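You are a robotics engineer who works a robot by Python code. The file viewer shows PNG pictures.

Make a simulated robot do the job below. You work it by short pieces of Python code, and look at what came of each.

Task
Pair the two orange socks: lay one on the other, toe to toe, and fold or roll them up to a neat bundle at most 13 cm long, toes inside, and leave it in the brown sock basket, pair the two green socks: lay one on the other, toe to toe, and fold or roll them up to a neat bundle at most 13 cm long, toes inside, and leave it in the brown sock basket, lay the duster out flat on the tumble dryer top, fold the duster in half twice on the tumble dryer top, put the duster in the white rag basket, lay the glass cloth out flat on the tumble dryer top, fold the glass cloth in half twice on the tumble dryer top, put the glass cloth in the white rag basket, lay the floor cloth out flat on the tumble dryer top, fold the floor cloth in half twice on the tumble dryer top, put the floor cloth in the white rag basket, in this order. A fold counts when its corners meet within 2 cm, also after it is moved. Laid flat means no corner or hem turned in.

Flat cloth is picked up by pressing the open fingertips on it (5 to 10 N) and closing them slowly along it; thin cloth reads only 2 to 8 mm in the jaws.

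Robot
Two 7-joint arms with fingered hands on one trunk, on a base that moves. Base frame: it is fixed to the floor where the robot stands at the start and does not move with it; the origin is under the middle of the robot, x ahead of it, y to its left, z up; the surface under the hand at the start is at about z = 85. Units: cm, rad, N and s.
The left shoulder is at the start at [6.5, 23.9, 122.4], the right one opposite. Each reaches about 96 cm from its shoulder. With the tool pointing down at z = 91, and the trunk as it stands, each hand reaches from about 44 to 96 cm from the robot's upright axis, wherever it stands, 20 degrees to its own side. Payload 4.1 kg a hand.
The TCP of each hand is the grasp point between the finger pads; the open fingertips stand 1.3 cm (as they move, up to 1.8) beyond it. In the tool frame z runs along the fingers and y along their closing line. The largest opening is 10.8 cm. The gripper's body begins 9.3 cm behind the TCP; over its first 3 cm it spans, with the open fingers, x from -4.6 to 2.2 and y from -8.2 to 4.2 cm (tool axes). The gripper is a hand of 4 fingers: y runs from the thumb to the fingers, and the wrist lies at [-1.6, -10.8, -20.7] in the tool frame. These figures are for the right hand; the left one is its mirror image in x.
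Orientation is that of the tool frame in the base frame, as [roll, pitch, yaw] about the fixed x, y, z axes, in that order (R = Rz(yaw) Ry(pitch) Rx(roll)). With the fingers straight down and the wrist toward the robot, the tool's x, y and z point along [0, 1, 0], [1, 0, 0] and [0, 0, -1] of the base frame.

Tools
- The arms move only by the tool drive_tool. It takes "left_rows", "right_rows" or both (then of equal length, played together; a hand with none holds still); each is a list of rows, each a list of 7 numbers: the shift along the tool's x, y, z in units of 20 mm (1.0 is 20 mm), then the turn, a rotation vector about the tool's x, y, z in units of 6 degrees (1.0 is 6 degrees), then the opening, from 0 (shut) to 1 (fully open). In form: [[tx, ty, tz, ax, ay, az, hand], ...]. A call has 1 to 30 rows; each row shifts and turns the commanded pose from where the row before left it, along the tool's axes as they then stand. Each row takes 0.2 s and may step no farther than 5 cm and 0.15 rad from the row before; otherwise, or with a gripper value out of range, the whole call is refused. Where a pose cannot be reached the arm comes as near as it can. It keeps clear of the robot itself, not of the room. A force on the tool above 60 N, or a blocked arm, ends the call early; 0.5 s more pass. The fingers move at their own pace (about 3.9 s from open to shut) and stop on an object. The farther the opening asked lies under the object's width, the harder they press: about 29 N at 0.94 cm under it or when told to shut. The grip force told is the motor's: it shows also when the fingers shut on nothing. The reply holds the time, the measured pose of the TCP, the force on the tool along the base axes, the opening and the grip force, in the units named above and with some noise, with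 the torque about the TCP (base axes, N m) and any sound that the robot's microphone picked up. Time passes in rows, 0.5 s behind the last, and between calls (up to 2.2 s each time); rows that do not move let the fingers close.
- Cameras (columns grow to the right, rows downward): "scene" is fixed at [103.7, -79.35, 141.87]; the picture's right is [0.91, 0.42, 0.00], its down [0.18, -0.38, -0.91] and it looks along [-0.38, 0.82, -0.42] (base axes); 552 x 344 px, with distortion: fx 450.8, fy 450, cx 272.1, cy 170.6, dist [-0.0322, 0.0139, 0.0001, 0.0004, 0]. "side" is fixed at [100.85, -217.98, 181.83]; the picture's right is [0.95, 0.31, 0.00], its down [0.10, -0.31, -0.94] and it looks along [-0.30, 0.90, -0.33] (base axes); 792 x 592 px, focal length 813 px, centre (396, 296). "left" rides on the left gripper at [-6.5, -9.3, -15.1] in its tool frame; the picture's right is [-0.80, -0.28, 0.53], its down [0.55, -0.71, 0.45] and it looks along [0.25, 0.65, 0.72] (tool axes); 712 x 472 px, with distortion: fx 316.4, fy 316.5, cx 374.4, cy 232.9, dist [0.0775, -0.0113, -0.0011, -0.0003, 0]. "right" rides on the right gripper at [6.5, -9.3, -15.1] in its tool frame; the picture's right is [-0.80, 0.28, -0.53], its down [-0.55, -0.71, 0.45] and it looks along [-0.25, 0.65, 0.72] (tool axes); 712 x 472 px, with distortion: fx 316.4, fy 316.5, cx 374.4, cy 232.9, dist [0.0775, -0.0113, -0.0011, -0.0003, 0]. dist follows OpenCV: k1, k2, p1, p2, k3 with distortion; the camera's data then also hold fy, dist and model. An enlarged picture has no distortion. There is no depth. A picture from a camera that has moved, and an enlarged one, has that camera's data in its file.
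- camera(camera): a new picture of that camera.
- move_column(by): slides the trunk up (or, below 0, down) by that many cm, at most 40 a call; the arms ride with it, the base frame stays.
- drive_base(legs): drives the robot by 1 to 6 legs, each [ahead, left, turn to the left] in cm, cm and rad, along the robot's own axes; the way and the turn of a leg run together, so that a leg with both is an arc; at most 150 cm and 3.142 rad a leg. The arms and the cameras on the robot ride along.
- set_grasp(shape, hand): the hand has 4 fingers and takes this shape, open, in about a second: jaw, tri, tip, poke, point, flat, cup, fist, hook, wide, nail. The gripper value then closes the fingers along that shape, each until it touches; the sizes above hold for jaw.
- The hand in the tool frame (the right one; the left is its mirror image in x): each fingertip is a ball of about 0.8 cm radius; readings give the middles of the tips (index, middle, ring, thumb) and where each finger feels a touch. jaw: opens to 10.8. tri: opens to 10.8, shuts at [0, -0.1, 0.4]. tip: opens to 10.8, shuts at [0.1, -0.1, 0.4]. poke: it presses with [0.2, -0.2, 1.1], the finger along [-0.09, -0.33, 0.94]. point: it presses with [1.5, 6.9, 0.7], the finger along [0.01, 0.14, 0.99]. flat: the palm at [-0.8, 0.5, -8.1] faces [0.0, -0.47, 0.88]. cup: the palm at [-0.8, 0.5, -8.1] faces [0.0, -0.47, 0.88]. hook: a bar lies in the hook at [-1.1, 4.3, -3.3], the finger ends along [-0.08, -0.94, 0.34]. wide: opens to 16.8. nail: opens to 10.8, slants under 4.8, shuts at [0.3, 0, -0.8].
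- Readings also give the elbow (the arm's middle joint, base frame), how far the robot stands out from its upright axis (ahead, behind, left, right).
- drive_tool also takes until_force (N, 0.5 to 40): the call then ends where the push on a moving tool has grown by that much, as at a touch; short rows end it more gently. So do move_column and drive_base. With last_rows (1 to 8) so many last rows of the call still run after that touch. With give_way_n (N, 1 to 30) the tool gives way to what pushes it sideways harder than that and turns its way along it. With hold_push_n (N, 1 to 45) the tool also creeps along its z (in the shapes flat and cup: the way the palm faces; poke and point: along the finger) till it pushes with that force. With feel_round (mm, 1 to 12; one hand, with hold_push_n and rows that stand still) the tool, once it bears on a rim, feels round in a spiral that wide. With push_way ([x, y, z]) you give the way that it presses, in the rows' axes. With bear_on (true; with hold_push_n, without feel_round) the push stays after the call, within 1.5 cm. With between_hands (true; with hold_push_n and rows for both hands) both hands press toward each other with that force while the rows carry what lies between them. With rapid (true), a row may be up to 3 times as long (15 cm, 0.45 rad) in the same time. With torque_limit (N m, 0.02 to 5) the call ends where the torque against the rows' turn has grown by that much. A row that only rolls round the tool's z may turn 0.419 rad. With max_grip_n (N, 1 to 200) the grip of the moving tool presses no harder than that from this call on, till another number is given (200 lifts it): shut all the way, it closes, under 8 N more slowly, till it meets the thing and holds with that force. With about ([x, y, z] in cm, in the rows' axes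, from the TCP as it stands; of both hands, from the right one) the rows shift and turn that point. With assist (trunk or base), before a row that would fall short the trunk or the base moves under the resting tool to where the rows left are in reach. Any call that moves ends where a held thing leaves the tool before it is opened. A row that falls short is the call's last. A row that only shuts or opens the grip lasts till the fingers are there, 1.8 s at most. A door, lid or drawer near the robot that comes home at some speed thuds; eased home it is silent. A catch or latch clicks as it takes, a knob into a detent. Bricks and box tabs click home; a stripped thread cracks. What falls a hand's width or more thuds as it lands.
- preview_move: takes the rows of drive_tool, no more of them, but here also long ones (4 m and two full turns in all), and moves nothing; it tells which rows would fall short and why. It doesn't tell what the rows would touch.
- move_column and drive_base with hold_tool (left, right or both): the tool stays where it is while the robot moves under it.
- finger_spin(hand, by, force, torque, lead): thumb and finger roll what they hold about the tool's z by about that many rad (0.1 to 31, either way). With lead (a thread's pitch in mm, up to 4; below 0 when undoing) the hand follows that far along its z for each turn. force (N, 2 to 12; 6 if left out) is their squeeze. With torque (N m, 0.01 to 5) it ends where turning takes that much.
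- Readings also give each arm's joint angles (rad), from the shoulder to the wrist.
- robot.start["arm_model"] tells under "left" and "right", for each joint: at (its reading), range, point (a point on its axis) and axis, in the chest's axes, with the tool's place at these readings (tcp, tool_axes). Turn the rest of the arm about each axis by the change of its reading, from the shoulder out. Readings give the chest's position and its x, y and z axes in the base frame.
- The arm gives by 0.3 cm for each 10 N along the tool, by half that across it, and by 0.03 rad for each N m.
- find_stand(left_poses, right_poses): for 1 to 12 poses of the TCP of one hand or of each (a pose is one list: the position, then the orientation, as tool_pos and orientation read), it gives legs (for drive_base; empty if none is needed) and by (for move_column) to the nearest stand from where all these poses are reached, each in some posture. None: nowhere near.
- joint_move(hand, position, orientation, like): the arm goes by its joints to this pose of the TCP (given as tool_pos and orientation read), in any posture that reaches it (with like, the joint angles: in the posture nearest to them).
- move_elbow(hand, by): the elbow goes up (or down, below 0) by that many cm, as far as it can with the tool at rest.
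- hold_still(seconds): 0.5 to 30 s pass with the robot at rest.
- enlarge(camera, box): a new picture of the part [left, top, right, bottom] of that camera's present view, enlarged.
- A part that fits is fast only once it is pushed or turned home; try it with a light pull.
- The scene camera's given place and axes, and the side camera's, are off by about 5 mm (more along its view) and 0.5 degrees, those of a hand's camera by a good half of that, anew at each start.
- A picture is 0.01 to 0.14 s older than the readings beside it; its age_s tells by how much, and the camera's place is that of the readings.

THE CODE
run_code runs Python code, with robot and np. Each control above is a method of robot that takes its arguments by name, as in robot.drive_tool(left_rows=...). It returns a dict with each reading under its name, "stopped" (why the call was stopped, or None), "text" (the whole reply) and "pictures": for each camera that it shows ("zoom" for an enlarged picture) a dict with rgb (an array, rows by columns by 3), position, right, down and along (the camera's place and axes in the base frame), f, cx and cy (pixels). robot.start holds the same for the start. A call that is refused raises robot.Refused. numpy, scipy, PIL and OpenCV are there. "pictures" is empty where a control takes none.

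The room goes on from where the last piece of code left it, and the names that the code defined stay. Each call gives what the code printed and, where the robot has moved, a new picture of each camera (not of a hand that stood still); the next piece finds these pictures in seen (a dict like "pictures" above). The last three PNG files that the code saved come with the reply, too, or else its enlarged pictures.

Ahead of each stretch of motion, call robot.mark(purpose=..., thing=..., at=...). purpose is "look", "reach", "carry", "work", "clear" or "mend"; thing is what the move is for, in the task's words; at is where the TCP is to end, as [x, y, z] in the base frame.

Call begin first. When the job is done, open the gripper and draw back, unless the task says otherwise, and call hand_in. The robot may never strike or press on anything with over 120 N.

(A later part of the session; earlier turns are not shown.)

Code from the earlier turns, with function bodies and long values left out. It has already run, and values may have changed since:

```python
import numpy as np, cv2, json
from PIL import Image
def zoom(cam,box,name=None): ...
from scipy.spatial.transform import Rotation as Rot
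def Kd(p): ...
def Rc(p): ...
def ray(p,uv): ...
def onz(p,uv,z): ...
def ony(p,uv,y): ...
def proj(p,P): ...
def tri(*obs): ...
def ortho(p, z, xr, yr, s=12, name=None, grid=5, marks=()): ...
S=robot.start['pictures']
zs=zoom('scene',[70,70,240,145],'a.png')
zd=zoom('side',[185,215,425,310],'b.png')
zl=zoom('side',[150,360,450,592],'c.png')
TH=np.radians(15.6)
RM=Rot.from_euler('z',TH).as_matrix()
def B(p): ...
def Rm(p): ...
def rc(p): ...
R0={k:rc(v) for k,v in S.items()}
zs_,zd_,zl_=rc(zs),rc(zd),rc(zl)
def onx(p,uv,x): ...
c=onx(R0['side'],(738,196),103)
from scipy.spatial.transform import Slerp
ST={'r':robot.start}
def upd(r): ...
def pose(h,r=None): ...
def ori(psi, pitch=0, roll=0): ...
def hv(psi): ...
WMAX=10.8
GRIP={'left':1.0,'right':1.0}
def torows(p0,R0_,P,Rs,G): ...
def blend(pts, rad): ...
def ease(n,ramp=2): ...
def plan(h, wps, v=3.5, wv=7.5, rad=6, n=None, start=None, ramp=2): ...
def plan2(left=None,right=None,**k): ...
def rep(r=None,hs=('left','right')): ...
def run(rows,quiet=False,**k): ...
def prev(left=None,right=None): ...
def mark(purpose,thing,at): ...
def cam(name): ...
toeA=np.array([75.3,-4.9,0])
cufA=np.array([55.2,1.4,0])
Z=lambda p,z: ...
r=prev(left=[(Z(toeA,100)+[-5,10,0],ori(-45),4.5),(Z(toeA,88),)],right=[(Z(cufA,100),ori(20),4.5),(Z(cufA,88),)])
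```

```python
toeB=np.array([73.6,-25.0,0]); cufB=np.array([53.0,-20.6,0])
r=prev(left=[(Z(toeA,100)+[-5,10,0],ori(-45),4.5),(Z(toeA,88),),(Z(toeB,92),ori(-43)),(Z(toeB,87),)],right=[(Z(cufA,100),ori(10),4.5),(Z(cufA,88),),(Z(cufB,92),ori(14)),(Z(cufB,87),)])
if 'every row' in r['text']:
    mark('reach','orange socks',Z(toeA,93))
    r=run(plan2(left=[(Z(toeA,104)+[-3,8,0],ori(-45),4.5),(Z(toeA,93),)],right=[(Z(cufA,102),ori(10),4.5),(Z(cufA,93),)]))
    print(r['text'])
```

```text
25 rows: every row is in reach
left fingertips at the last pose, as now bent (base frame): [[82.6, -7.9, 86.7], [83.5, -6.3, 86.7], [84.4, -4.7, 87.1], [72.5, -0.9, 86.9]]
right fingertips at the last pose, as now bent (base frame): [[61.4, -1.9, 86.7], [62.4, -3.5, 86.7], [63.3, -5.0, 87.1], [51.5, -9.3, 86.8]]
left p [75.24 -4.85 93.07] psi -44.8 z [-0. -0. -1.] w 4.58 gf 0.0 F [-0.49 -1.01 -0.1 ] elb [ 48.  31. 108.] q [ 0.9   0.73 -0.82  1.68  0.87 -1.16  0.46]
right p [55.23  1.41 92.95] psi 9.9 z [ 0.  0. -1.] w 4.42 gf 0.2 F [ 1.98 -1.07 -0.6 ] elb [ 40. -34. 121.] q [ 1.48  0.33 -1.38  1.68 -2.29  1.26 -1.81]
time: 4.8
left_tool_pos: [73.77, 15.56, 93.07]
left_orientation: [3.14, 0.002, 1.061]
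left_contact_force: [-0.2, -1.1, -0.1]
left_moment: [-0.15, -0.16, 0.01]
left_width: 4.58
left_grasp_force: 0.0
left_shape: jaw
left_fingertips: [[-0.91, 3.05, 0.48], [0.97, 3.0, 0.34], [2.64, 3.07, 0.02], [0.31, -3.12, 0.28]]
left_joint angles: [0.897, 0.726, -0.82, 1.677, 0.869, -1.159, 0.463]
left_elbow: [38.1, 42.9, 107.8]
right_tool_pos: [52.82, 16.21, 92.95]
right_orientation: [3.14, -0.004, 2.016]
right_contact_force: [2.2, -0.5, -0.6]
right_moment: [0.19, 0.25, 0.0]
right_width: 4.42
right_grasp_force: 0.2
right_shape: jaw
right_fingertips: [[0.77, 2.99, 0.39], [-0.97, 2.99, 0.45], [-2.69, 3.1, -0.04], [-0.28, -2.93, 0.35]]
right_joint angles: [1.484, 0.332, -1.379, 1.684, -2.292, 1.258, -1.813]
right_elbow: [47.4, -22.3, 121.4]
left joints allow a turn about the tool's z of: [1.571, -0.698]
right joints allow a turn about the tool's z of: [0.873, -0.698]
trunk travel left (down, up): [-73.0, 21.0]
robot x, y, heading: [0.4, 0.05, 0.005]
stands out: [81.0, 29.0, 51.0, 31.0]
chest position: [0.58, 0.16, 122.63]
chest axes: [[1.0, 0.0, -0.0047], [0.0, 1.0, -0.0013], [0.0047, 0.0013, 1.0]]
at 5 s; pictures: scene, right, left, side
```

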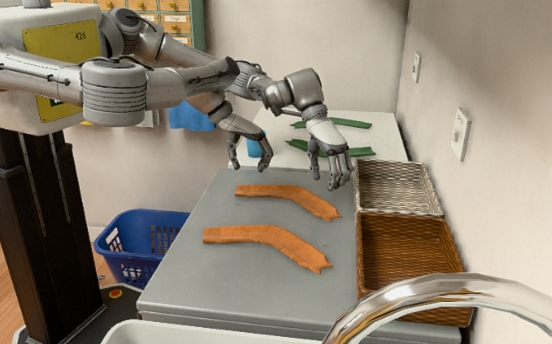

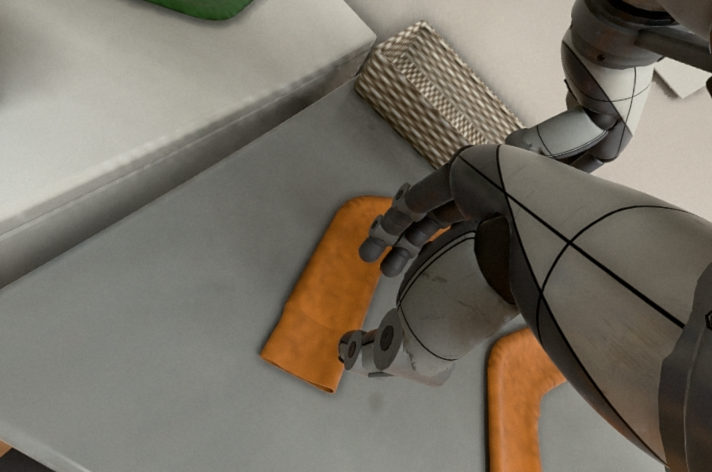

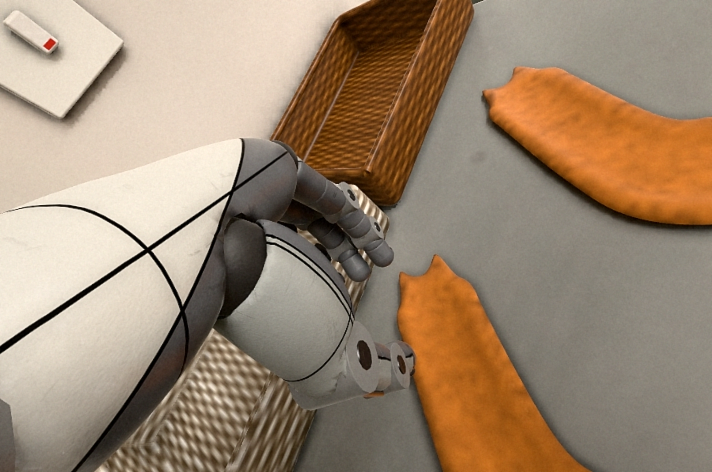

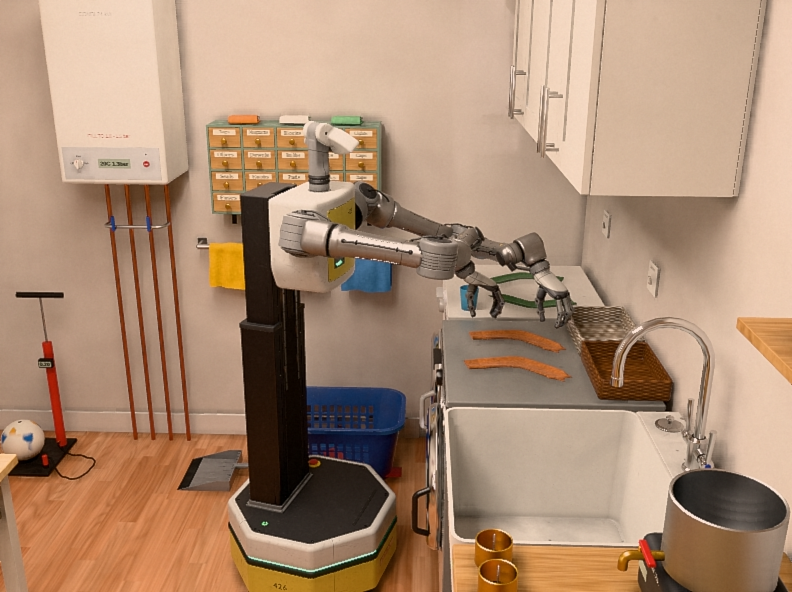

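```python
def tips(h,r=None):
    r=r or ST['r']; p,R=pose(h,r); return np.array(r[h+'_fingertips'])@R.T+p
def SN(): return {k:rc(v) for k,v in seen.items()}
V1=SN()
mk=list(tips('left'))+list(tips('right'))
a=ortho(V1['left'],85.6,(45,88),(-35,12),14,marks=mk);b=ortho(V1['right'],85.6,(45,88),(-35,12),14,marks=mk)
Image.fromarray(np.hstack([a,b])).save('a.png')
print(tri((V1['right'],(260,355)),(R0['right'],(31,423))),tri((V1['left'],(436,254)),(R0['right'],(283,221))),tri((V1['left'],(484,91)),(R0['right'],(382,251))))
print('spot',tri((V1['left'],(477,157)),(R0['right'],(334,247))),tri((V1['right'],(376,402)),(R0['right'],(180,403))))
```

```text
(array([51.42,  3.73, 85.33]), [0.08, 0.08]) (array([75.04, -9.64, 88.95]), [0.15, 0.15]) (array([ 76.9 , -26.46,  87.62]), [0.3, 0.3])
spot (array([ 73.95, -17.51,  89.32]), [0.16, 0.16]) (array([53.73, -5.69, 84.79]), [0.2, 0.2])
at 5 s; pictures: a.png
```

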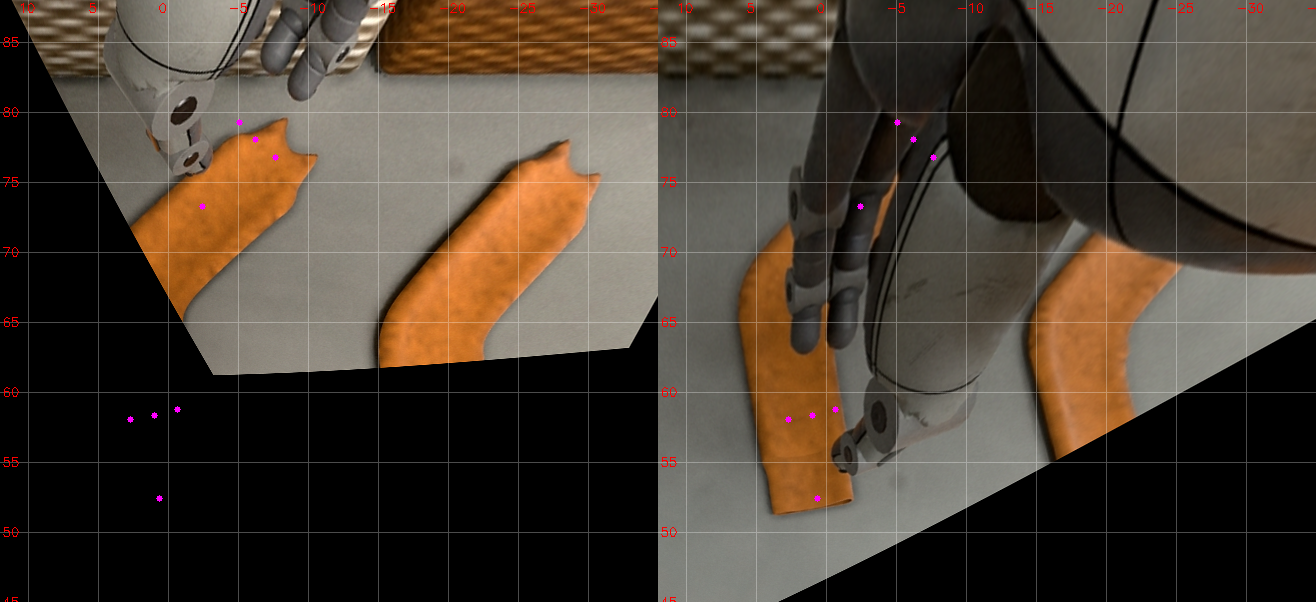

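```python
toeA=np.array([74.9,-5.2,0]); cufA=np.array([55.5,1.6,0])
mark('reach','orange socks',Z(toeA,86.7))
r=upd(robot.move_elbow(hand='left',by=12)); rep()
r=run(plan2(left=[(Z(toeA,87.6),)],right=[(Z(cufA,87.6),)],v=2.5))
def press(hs,w=None,f=6,n=4):
    rows={h+'_rows':[[0,0,0,0,0,0,GRIP[h] if w is None else w/WMAX]]*n for h in hs}
    return run(rows,hold_push_n=f)
r=press(['left','right'])
print(r['text'])
```

```text
left p [75.21 -4.87 93.05] psi -44.7 z [-0.  0. -1.] w 4.58 gf 0.0 F [-1.09 -0.94 -0.9 ] elb [ 51.  33. 119.] q [ 1.22  0.92 -1.36  1.71  1.   -0.81  0.74]
right p [55.23  1.4  92.97] psi 9.9 z [ 0.  0. -1.] w 4.42 gf 0.0 F [-0.34 -0.84 -1.8 ] elb [ 40. -34. 121.] q [ 1.49  0.33 -1.38  1.69 -2.29  1.26 -1.81]
left p [74.93 -5.21 87.6 ] psi -44.7 z [-0. -0. -1.] w 4.58 gf 0.1 F [0.44 0.09 0.3 ] elb [ 51.  32. 115.] q [ 1.13  0.86 -1.37  1.65  0.9  -0.76  0.76]
right p [55.35  1.52 87.73] psi 9.8 z [ 0.  0. -1.] w 4.42 gf 0.0 F [ 0.01 -1.46  0.3 ] elb [ 40. -34. 118.] q [ 1.42  0.29 -1.44  1.64 -2.37  1.21 -1.79]
left p [74.89 -5.23 86.74] psi -44.7 z [-0. -0. -1.] w 4.58 gf 0.1 F [ 0.45 -0.23  0.8 ] elb [ 50.  32. 115.] q [ 1.11  0.85 -1.37  1.64  0.89 -0.76  0.76]
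right p [55.4   1.52 86.85] psi 9.9 z [ 0.  0. -1.] w 4.42 gf 0.1 F [ 2.52 -1.02 -1.5 ] elb [ 39. -34. 118.] q [ 1.41  0.29 -1.45  1.63 -2.38  1.2  -1.79]
time: 9.2
left_tool_pos: [73.54, 15.1, 86.74]
left_orientation: [3.14, 0.002, 1.063]
left_contact_force: [0.5, -0.1, 0.8]
left_mean force: [0.19, -0.37, 0.57]
left_moment: [-0.25, -0.05, 0.01]
left_width: 4.58
left_grasp_force: 0.1
left_shape: jaw
left_fingertips: [[-0.91, 3.05, 0.48], [0.97, 3.0, 0.34], [2.64, 3.07, 0.02], [0.31, -3.12, 0.28]]
left_joint angles: [1.115, 0.855, -1.372, 1.637, 0.887, -0.756, 0.763]
left_elbow: [39.9, 44.6, 115.0]
right_tool_pos: [52.95, 16.36, 86.85]
right_orientation: [3.14, -0.003, 2.016]
right_contact_force: [2.7, -0.3, -1.5]
right_mean force: [1.61, -0.81, -1.04]
right_moment: [0.09, 0.38, 0.08]
right_width: 4.42
right_grasp_force: 0.1
right_shape: jaw
right_fingertips: [[0.77, 2.99, 0.39], [-0.97, 2.99, 0.45], [-2.69, 3.1, -0.04], [-0.28, -2.93, 0.35]]
right_joint angles: [1.41, 0.288, -1.447, 1.627, -2.384, 1.196, -1.787]
right_elbow: [47.0, -21.7, 117.7]
left joints allow a turn about the tool's z of: [1.396, -2.269]
right joints allow a turn about the tool's z of: [1.222, -0.698]
trunk travel left (down, up): [-73.0, 21.0]
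robot x, y, heading: [0.4, 0.05, 0.005]
stands out: [81.0, 29.0, 52.0, 31.0]
chest position: [0.59, 0.17, 122.41]
chest axes: [[1.0, 0.0, -0.0048], [0.0, 1.0, -0.0014], [0.0048, 0.0014, 1.0]]
at 9 s; pictures: scene, right, left, side
```

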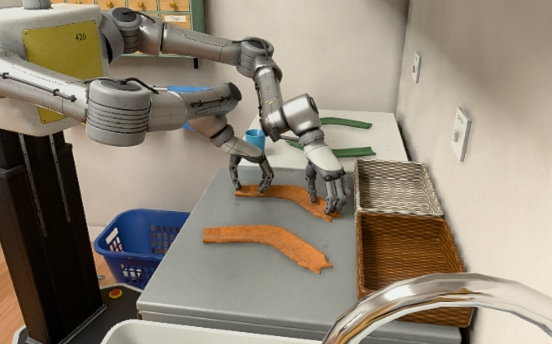

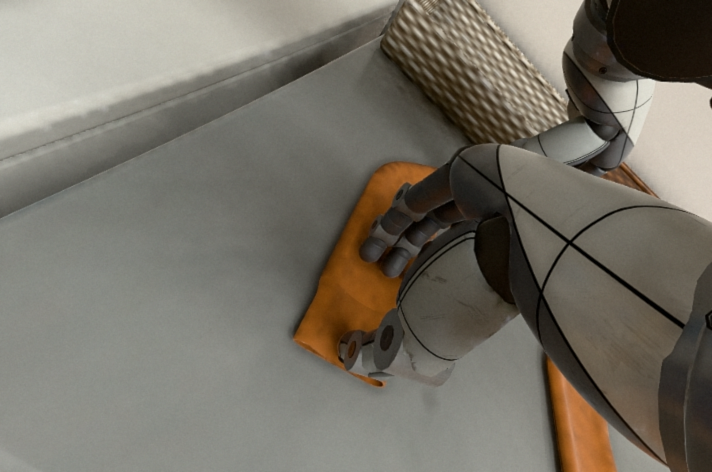

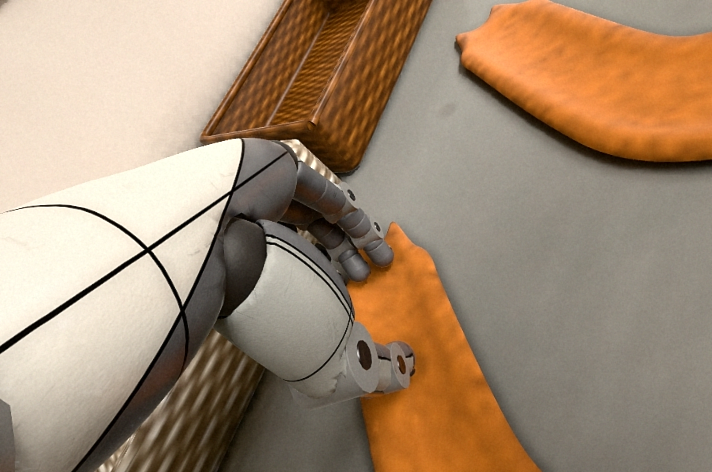

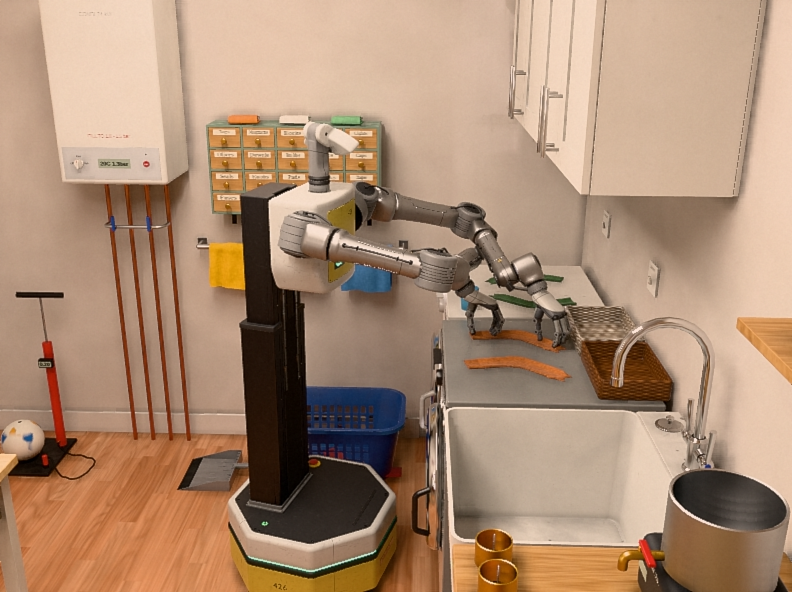

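```python
r=press(['left','right'],n=6)
print([l for l in r['text'].split('\n') if 'touch' in l or 'mean' in l])
def pinch(dy,f=6,step=0.45,extra=3,wend=0.0):
    # dy: {hand: share of the closing by which the tool shifts along its y (+0.5 keeps fingers still, -0.5 keeps thumb still)}
    n=max(int(np.ceil((GRIP[h]*WMAX-wend)/step)) for h in dy)
    rows={}
    for h,s in dy.items():
        w0=GRIP[h]*WMAX; d=(w0-wend)/n
        rows[h+'_rows']=[[0,s*d/2,0,0,0,0,max(0,(w0-d*(i+1))/WMAX)] for i in range(n)]+[[0,0,0,0,0,0,wend/WMAX]]*extra
    return run(rows,hold_push_n=f)
if min(ST['r']['left_mean force'][2],ST['r']['right_mean force'][2])>2:
    mark('work','orange socks',pose('left')[0])
    r=pinch({'left':-0.45,'right':0.45})
    print(r['text'])
```

```text
left p [74.88 -5.24 86.43] psi -44.7 z [-0. -0. -1.] w 4.33 gf 0.1 F [-1.4  -0.54  7.2 ] elb [ 50.  32. 115.] q [ 1.11  0.85 -1.37  1.62  0.89 -0.75  0.76]
right p [55.39  1.5  86.4 ] psi 9.8 z [ 0.  0. -1.] w 4.48 gf 0.0 F [ 0.09 -1.17  6.5 ] elb [ 39. -33. 117.] q [ 1.4   0.28 -1.45  1.62 -2.39  1.19 -1.79]
['left_mean force: [-0.45, -0.72, 4.22]', 'right_mean force: [0.85, -1.28, 4.46]']
left p [73.42 -3.87 86.38] psi -44.7 z [ 0.   -0.01 -1.  ] w 0.41 gf 28.8 F [ 0.76 -1.36  4.5 ] elb [ 50.  34. 114.] q [ 1.08  0.89 -1.36  1.7   0.84 -0.76  0.79]
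right p [57.28  2.   86.37] psi 10.0 z [ 0.01  0.01 -1.  ] w 0.29 gf 29.3 F [-1.15 -3.   10.2 ] elb [ 40. -33. 117.] q [ 1.41  0.27 -1.45  1.54 -2.37  1.15 -1.83]
time: 14.0
left_tool_pos: [71.75, 16.02, 86.38]
left_orientation: [3.135, 0.003, 1.063]
left_contact_force: [1.1, -1.1, 4.5]
left_mean force: [1.03, -1.01, 6.21]
left_moment: [-0.24, 0.12, -0.13]
left_width: 0.41
left_grasp_force: 28.8
left_shape: jaw
left_fingertips: [[-0.24, 1.27, 0.47], [1.13, 0.06, -0.03], [2.67, 0.5, -0.01], [-0.4, 0.46, -0.26]]
left_joint angles: [1.077, 0.892, -1.36, 1.695, 0.843, -0.757, 0.789]
left_elbow: [38.7, 46.1, 114.5]
right_tool_pos: [54.63, 17.33, 86.37]
right_orientation: [3.135, -0.007, 2.018]
right_contact_force: [-0.3, -3.2, 10.2]
right_mean force: [0.13, -1.39, 6.74]
right_moment: [0.38, -0.2, 0.0]
right_width: 0.29
right_grasp_force: 29.3
right_shape: jaw
right_fingertips: [[0.69, 1.12, 0.53], [-0.98, 0.77, 0.22], [-2.78, 0.37, -0.02], [0.22, -0.14, 0.01]]
right_joint angles: [1.408, 0.265, -1.449, 1.543, -2.374, 1.147, -1.831]
right_elbow: [46.9, -20.8, 117.3]
left joints allow a turn about the tool's z of: [0.349, -0.349]
right joints allow a turn about the tool's z of: [0.873, -0.698]
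trunk travel left (down, up): [-73.0, 21.0]
robot x, y, heading: [0.4, 0.05, 0.005]
stands out: [78.0, 29.0, 54.0, 31.0]
chest position: [0.34, 0.14, 122.42]
chest axes: [[1.0, 0.0002, -0.0027], [-0.0002, 1.0, -0.0011], [0.0027, 0.0011, 1.0]]
at 14 s; pictures: scene, right, left, side
```

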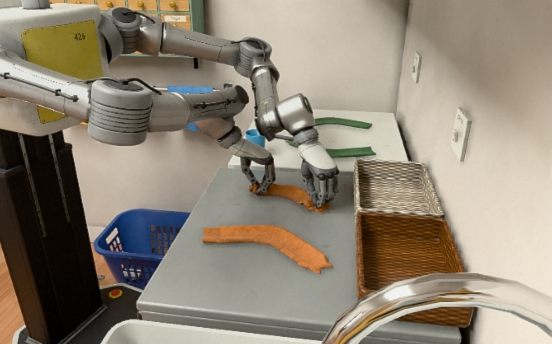

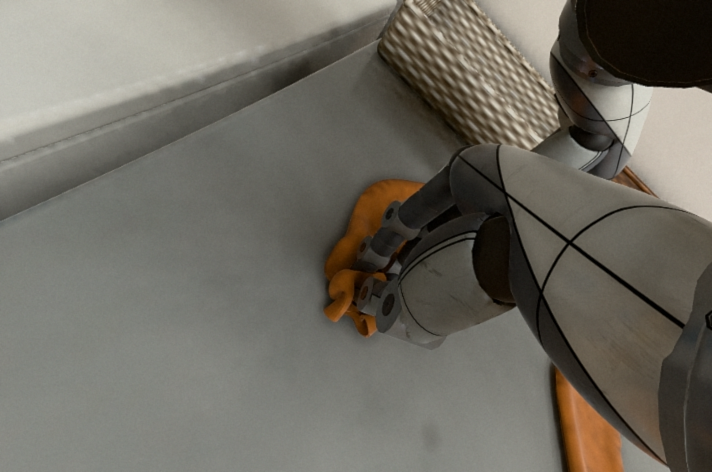

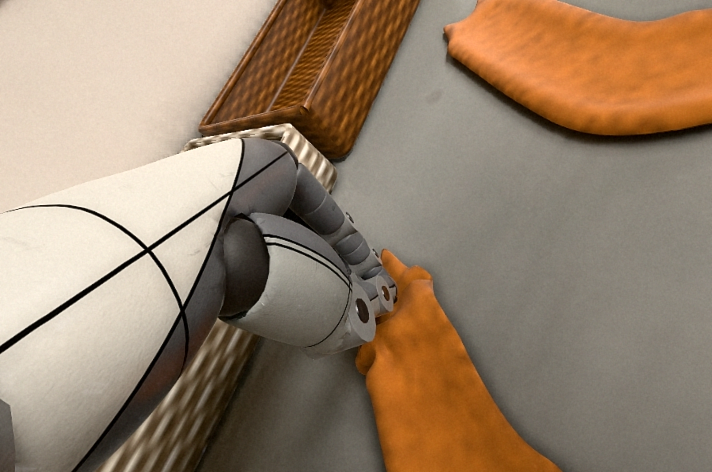

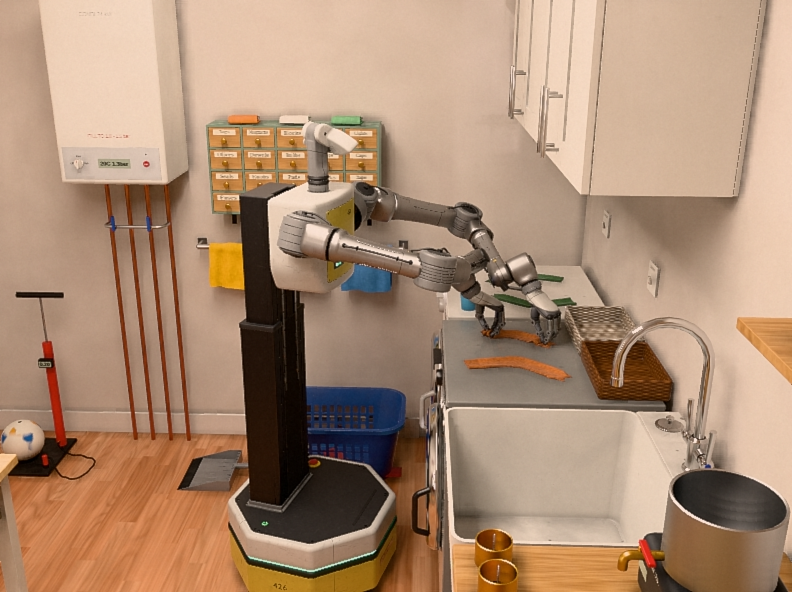

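```python
def rigid(A,Bp):
    A=np.array(A,float);Bp=np.array(Bp,float);ca,cb=A.mean(0),Bp.mean(0)
    H=(A-ca).T@(Bp-cb); ang=np.arctan2(H[0,1]-H[1,0],H[0,0]+H[1,1])
    R=np.array([[np.cos(ang),-np.sin(ang)],[np.sin(ang),np.cos(ang)]])
    return (lambda p: np.r_[R@(np.array(p[:2])-ca)+cb,0]),np.degrees(ang)
T,ang=rigid([(80.1,-8.1),(77.5,-10.3),(51.4,3.8),(52.4,-1.8)],[(78.6,-27.7),(76.2,-29.9),(49.2,-18.5),(50.4,-24.0)])
pl,pr=pose('left')[0],pose('right')[0]
tl,tr=T(pl),T(pr); print(ang,tl,tr)
mark('carry','orange socks',Z(tl,87))
dv=np.array([0,1,0.])
r=run(plan2(left=[(Z(pl,93)-2*dv,),(Z(tl,93)+2*dv,ori(-45+ang)),(Z(tl,90),)],right=[(Z(pr,93)-2*dv,),(Z(tr,93)+2*dv,ori(10+ang)),(Z(tr,90),)],v=2.0,rad=4))
zoom('scene',[180,170,380,300],'a.png');zoom('side',[440,310,600,400],'b.png');
```

```text
5.383661017856489 [ 71.61 -24.03   0.  ] [ 54.99 -19.71   0.  ]
left p [73.47 -5.24 89.91] psi -44.7 z [-0. -0. -1.] w 0.0 gf 0.0 F [-0.65  0.28  0.2 ] elb [ 50.  33. 116.] q [ 1.14  0.9  -1.34  1.73  0.9  -0.82  0.79]
right p [57.28  0.35 90.03] psi 9.8 z [ 0.    0.01 -1.  ] w 0.07 gf 29.2 F [ 0.83 -0.75 -1.8 ] elb [ 39. -34. 120.] q [ 1.46  0.33 -1.42  1.61 -2.31  1.18 -1.84]
STOPPED stopped in row 4 (left hand): the held thing left the tool; the commanded pose is now the measured one
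  > stopped in row 4 (left hand): the held thing left the tool; the commanded pose is now the measured one
at 16 s; pictures: scene, right, left, side, a.png, b.png
```

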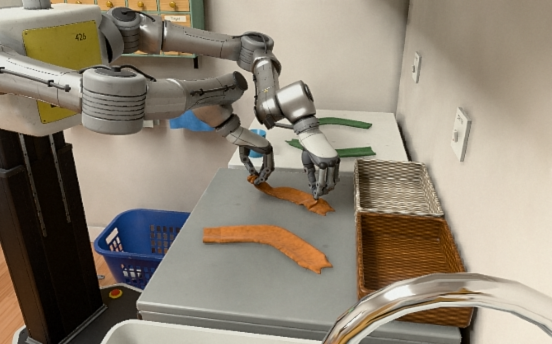

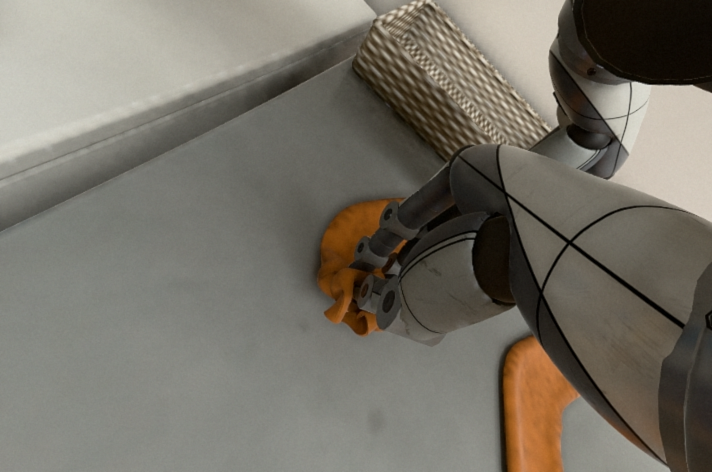

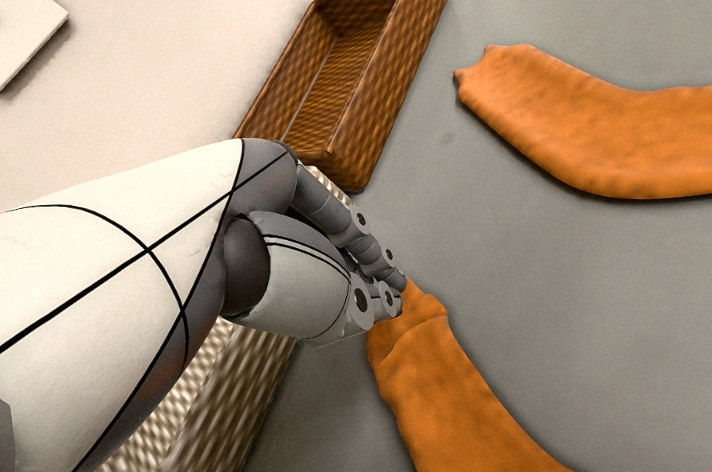

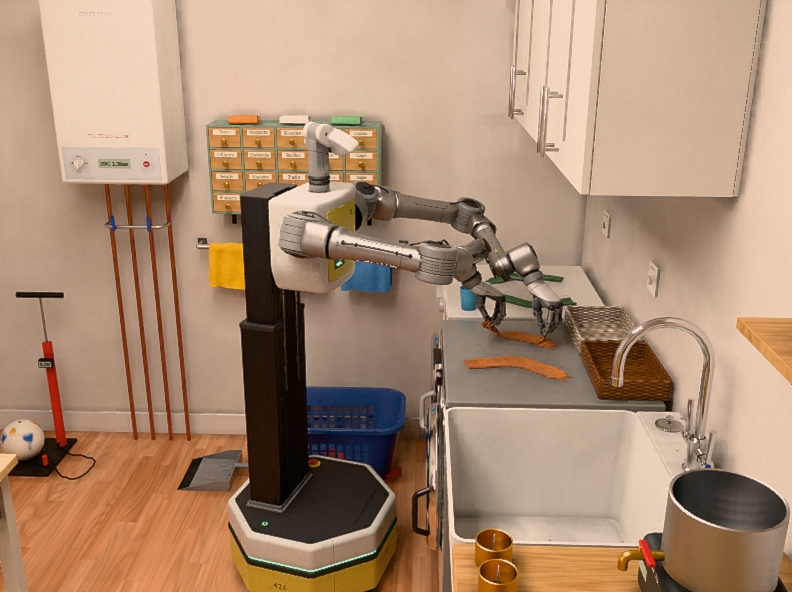

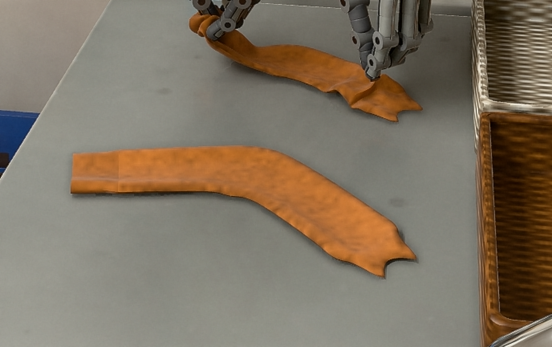

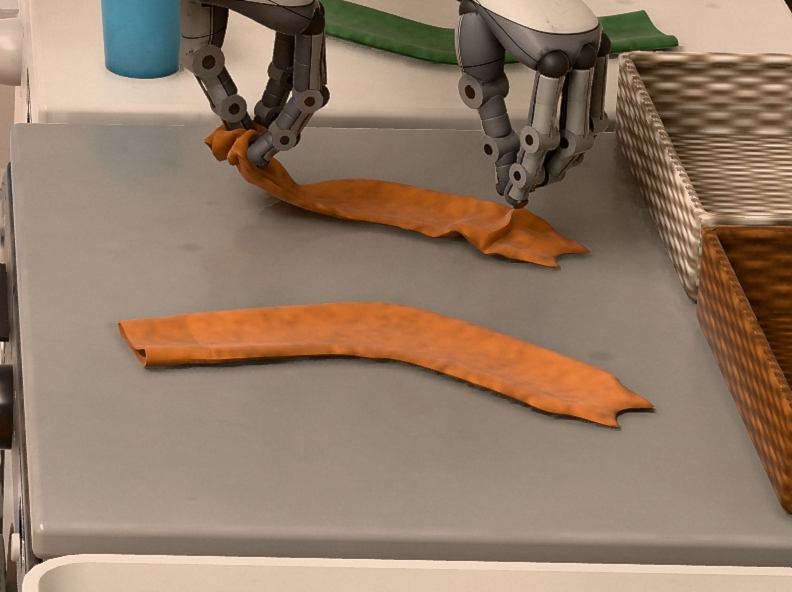

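```python
print(ST['r']['left_fingertips'],ST['r']['right_fingertips'])
zoom('left',[300,200,540,420],'a.png');zoom('right',[280,180,460,360],'b.png')
V2=SN();zs=rc(zoom('scene',[190,165,370,290]))
a=ortho(V2['left'],85.6,(45,88),(-35,12),14,marks=tips('left'));b=ortho(zs,85.6,(45,88),(-35,12),14)
Image.fromarray(np.hstack([a,b])).save('c.png')
```

```text
[[-0.85, 1.2, 0.47], [1.01, 0.21, 0.3], [2.7, 0.16, 0.04], [-0.24, -0.13, 0.11]] [[1.05, 0.97, 0.55], [-1.06, 0.74, 0.43], [-2.67, 0.22, -0.04], [0.28, 0.02, 0.05]]
at 16 s; pictures: a.png, b.png, c.png
```

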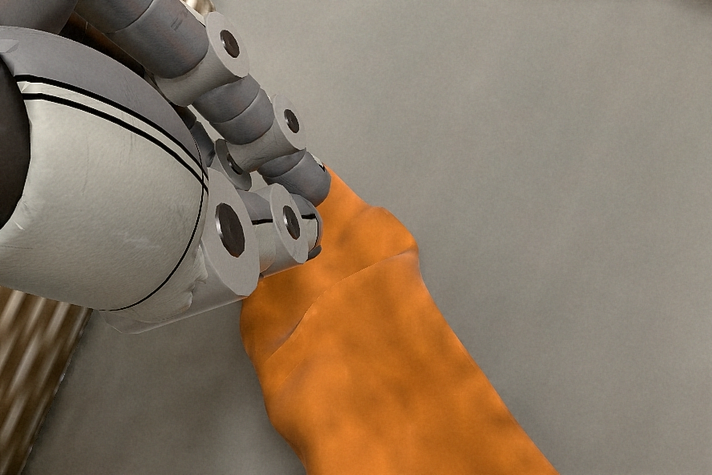

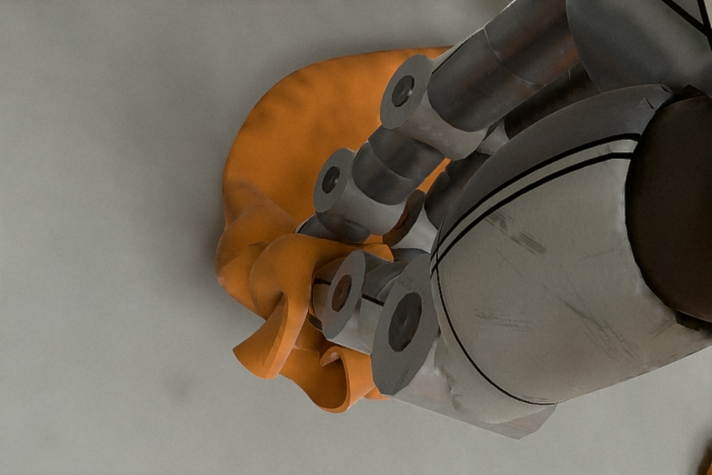

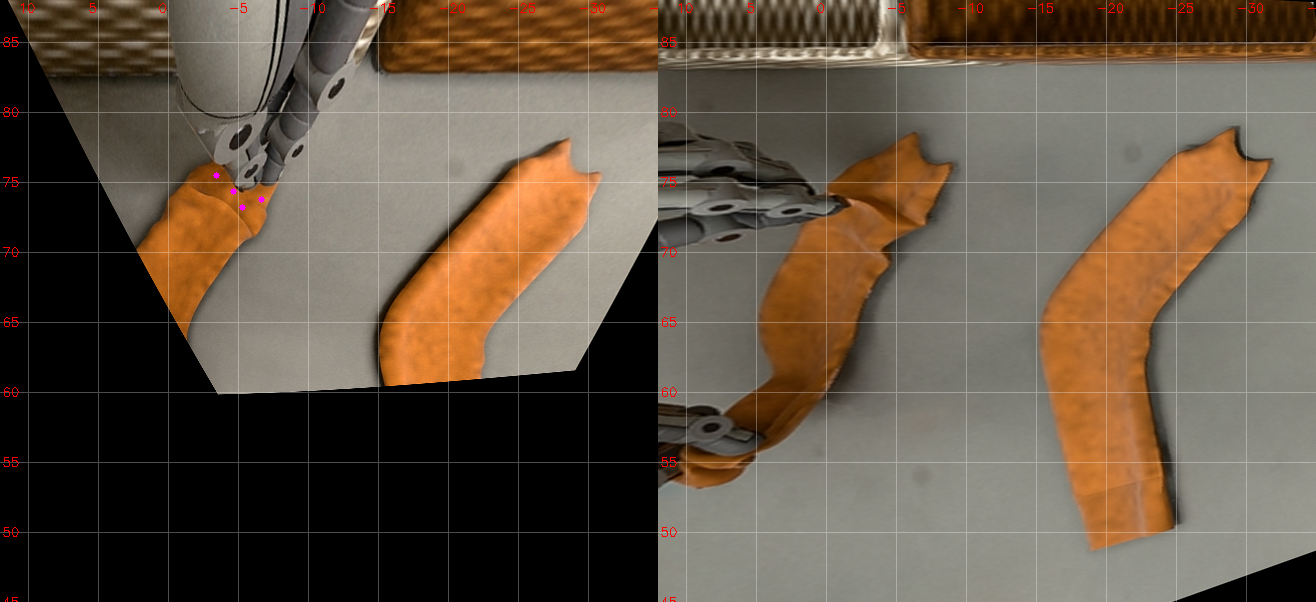

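```python
g=np.array([73.9,-4.1,0])
mark('mend','orange socks',Z(g,86.4))
GRIP['left']=0
r=run(plan2(left=[(Z(g,90),ori(-45),7.0)],n=9),quiet=True)
r=run(plan2(left=[(Z(g,86.6),)],v=1.2))
r=press(['left'],f=8,n=5)
zoom('left',[280,180,560,430],'a.png');zoom('scene',[270,170,370,240],'b.png');
print(r['left_fingertips'])
```

```text
left p [73.9  -4.04 86.66] psi -44.7 z [-0. -0. -1.] w 7.01 gf 0.1 F [-2.07 -0.36  1.8 ] elb [ 50.  34. 114.] q [ 1.08  0.89 -1.34  1.69  0.86 -0.77  0.77]
left p [73.89 -4.09 86.31] psi -44.7 z [ 0. -0. -1.] w 7.06 gf 0.2 F [-0.25  0.59  7.4 ] elb [ 50.  34. 114.] q [ 1.07  0.88 -1.35  1.68  0.85 -0.77  0.77]
  > left_touch: [-, [1.38, 4.19, 1.36], -, -]
[[-0.92, 4.24, 0.36], [0.93, 4.16, 0.34], [2.67, 4.27, 0.01], [0.52, -4.29, 0.31]]
at 23 s; pictures: scene, left, side, a.png, b.png
```

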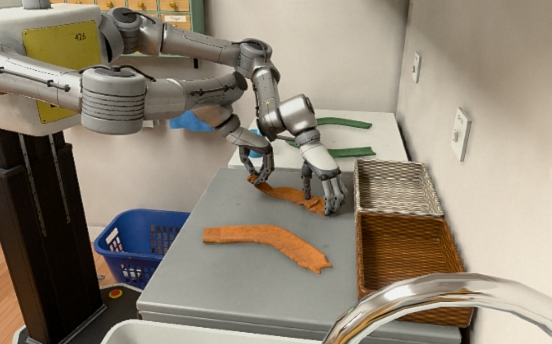

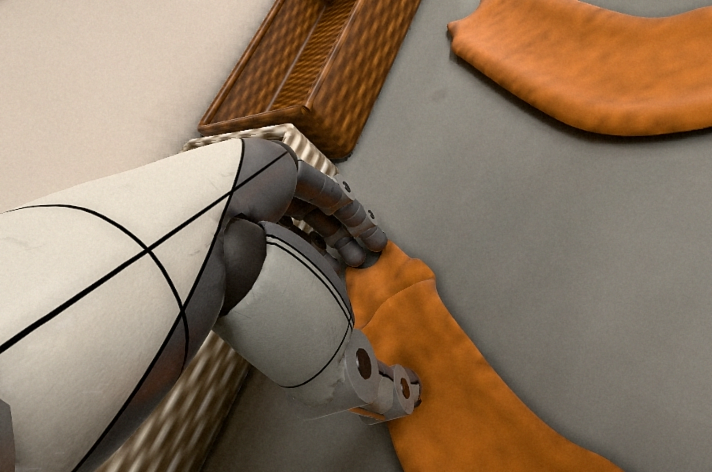

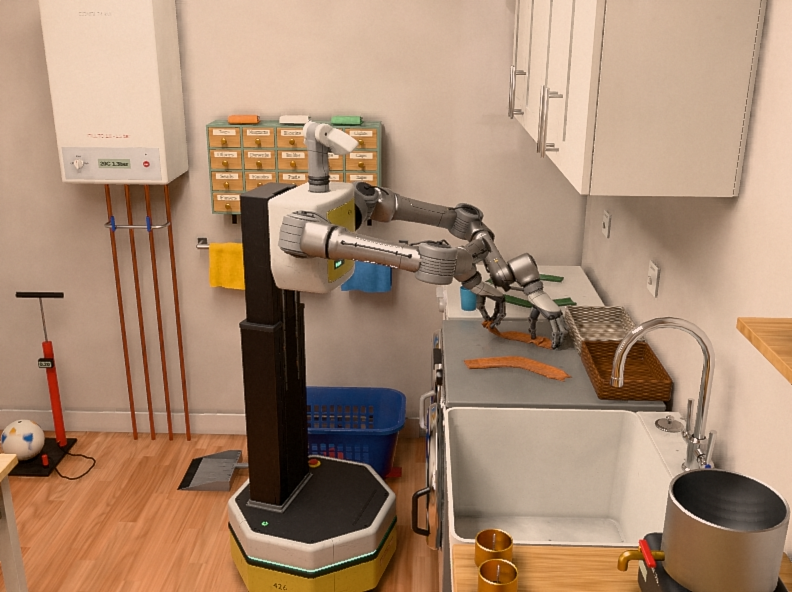

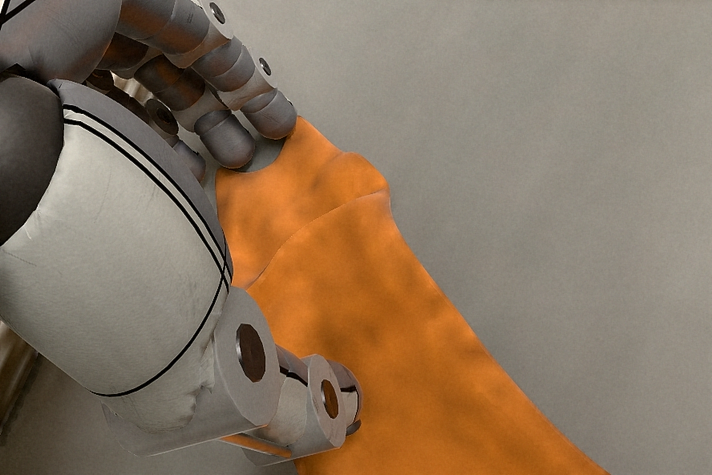

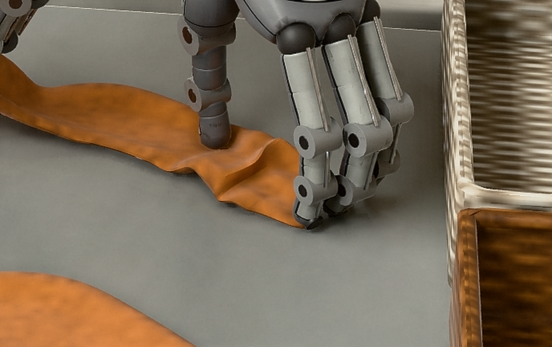

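```python
r=pinch({'left':-0.35},f=7)
print(r['left_fingertips'])
zoom('left',[280,180,560,430],'a.png');zoom('scene',[270,170,370,240],'b.png');
```

```text
left p [72.27 -2.47 86.23] psi -45.0 z [ 0.01 -0.01 -1.  ] w 0.8 gf 28.6 F [ 0.26 -0.18  8.2 ] elb [ 49.  36. 114.] q [ 1.03  0.93 -1.33  1.76  0.81 -0.77  0.8 ]
  > left_touch: [[-0.74, 1.38, 1.28], -, -, -]
[[-0.98, 1.24, 0.39], [0.97, 1.07, 0.33], [2.79, 0.79, -0.08], [-0.21, -0.16, -0.01]]
at 31 s; pictures: scene, left, side, a.png, b.png
```

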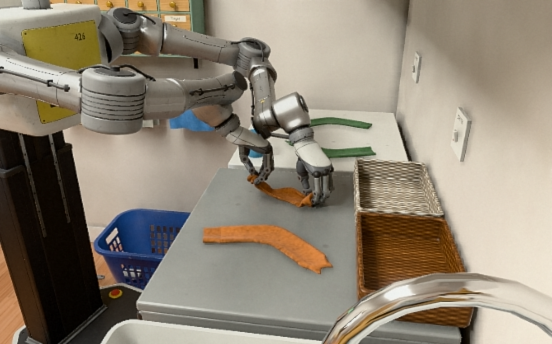

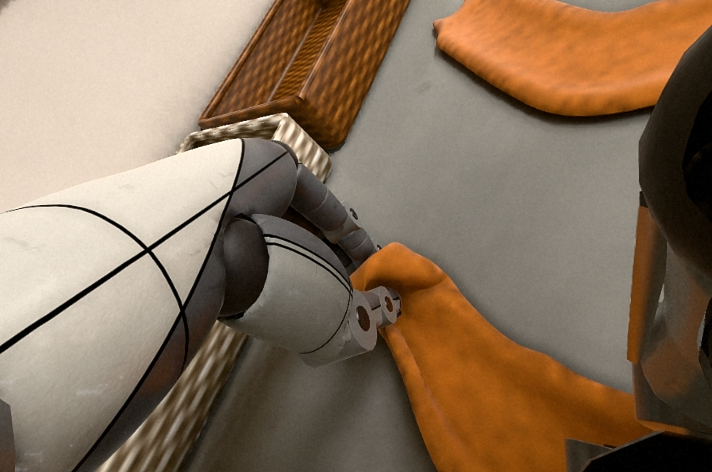

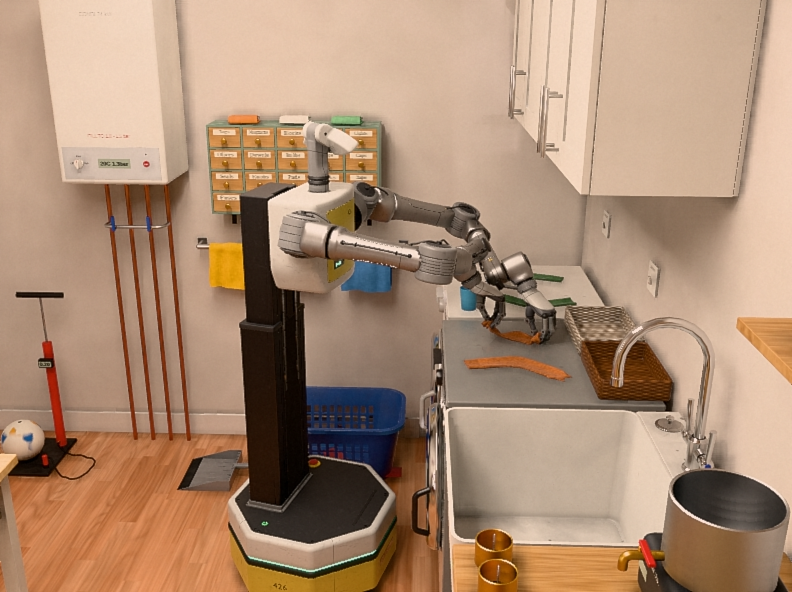

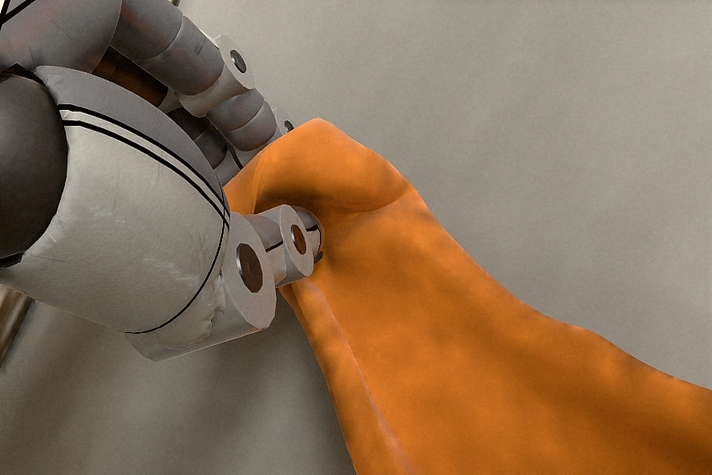

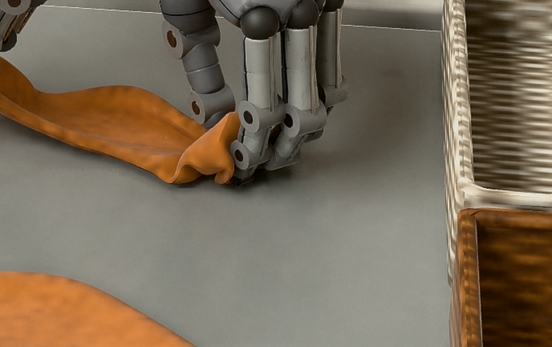

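```python
pl,pr=pose('left')[0],pose('right')[0]
tl=T([72.9,-3.2]); print(tl,tr)
mark('carry','orange socks',Z(tl,89))
r=run(plan2(left=[(Z(pl,93)-3*dv+[.5,0,0],),(Z(tl,93)+2*dv,ori(-45+ang)),(Z(tl,89.5),)],right=[(Z(pr,93)-3*dv,),(Z(tr,93)+2*dv,ori(10+ang)),(Z(tr,89.5),)],v=2.0,rad=4))
zoom('scene',[180,170,380,300],'a.png');zoom('side',[440,310,600,400],'b.png');
```

```text
[ 71.03 -23.42   0.  ] [ 54.99 -19.71   0.  ]
left p [ 71.01 -23.35  88.97] psi -39.6 z [-0.    0.01 -1.  ] w 0.57 gf 28.9 F [-0.92 -0.68  0.1 ] elb [ 52.  17. 113.] q [ 1.24  0.47 -1.36  1.44  0.78 -0.98  1.01]
right p [ 55.01 -19.67  89.4 ] psi 15.3 z [-0.  0. -1.] w 0.0 gf 29.1 F [ 1.34 -0.79 -0.7 ] elb [ 30. -52. 122.] q [ 1.36  0.84 -1.47  1.84 -2.23  0.89 -2.13]
at 35 s; pictures: scene, right, left, side, a.png, b.png
```

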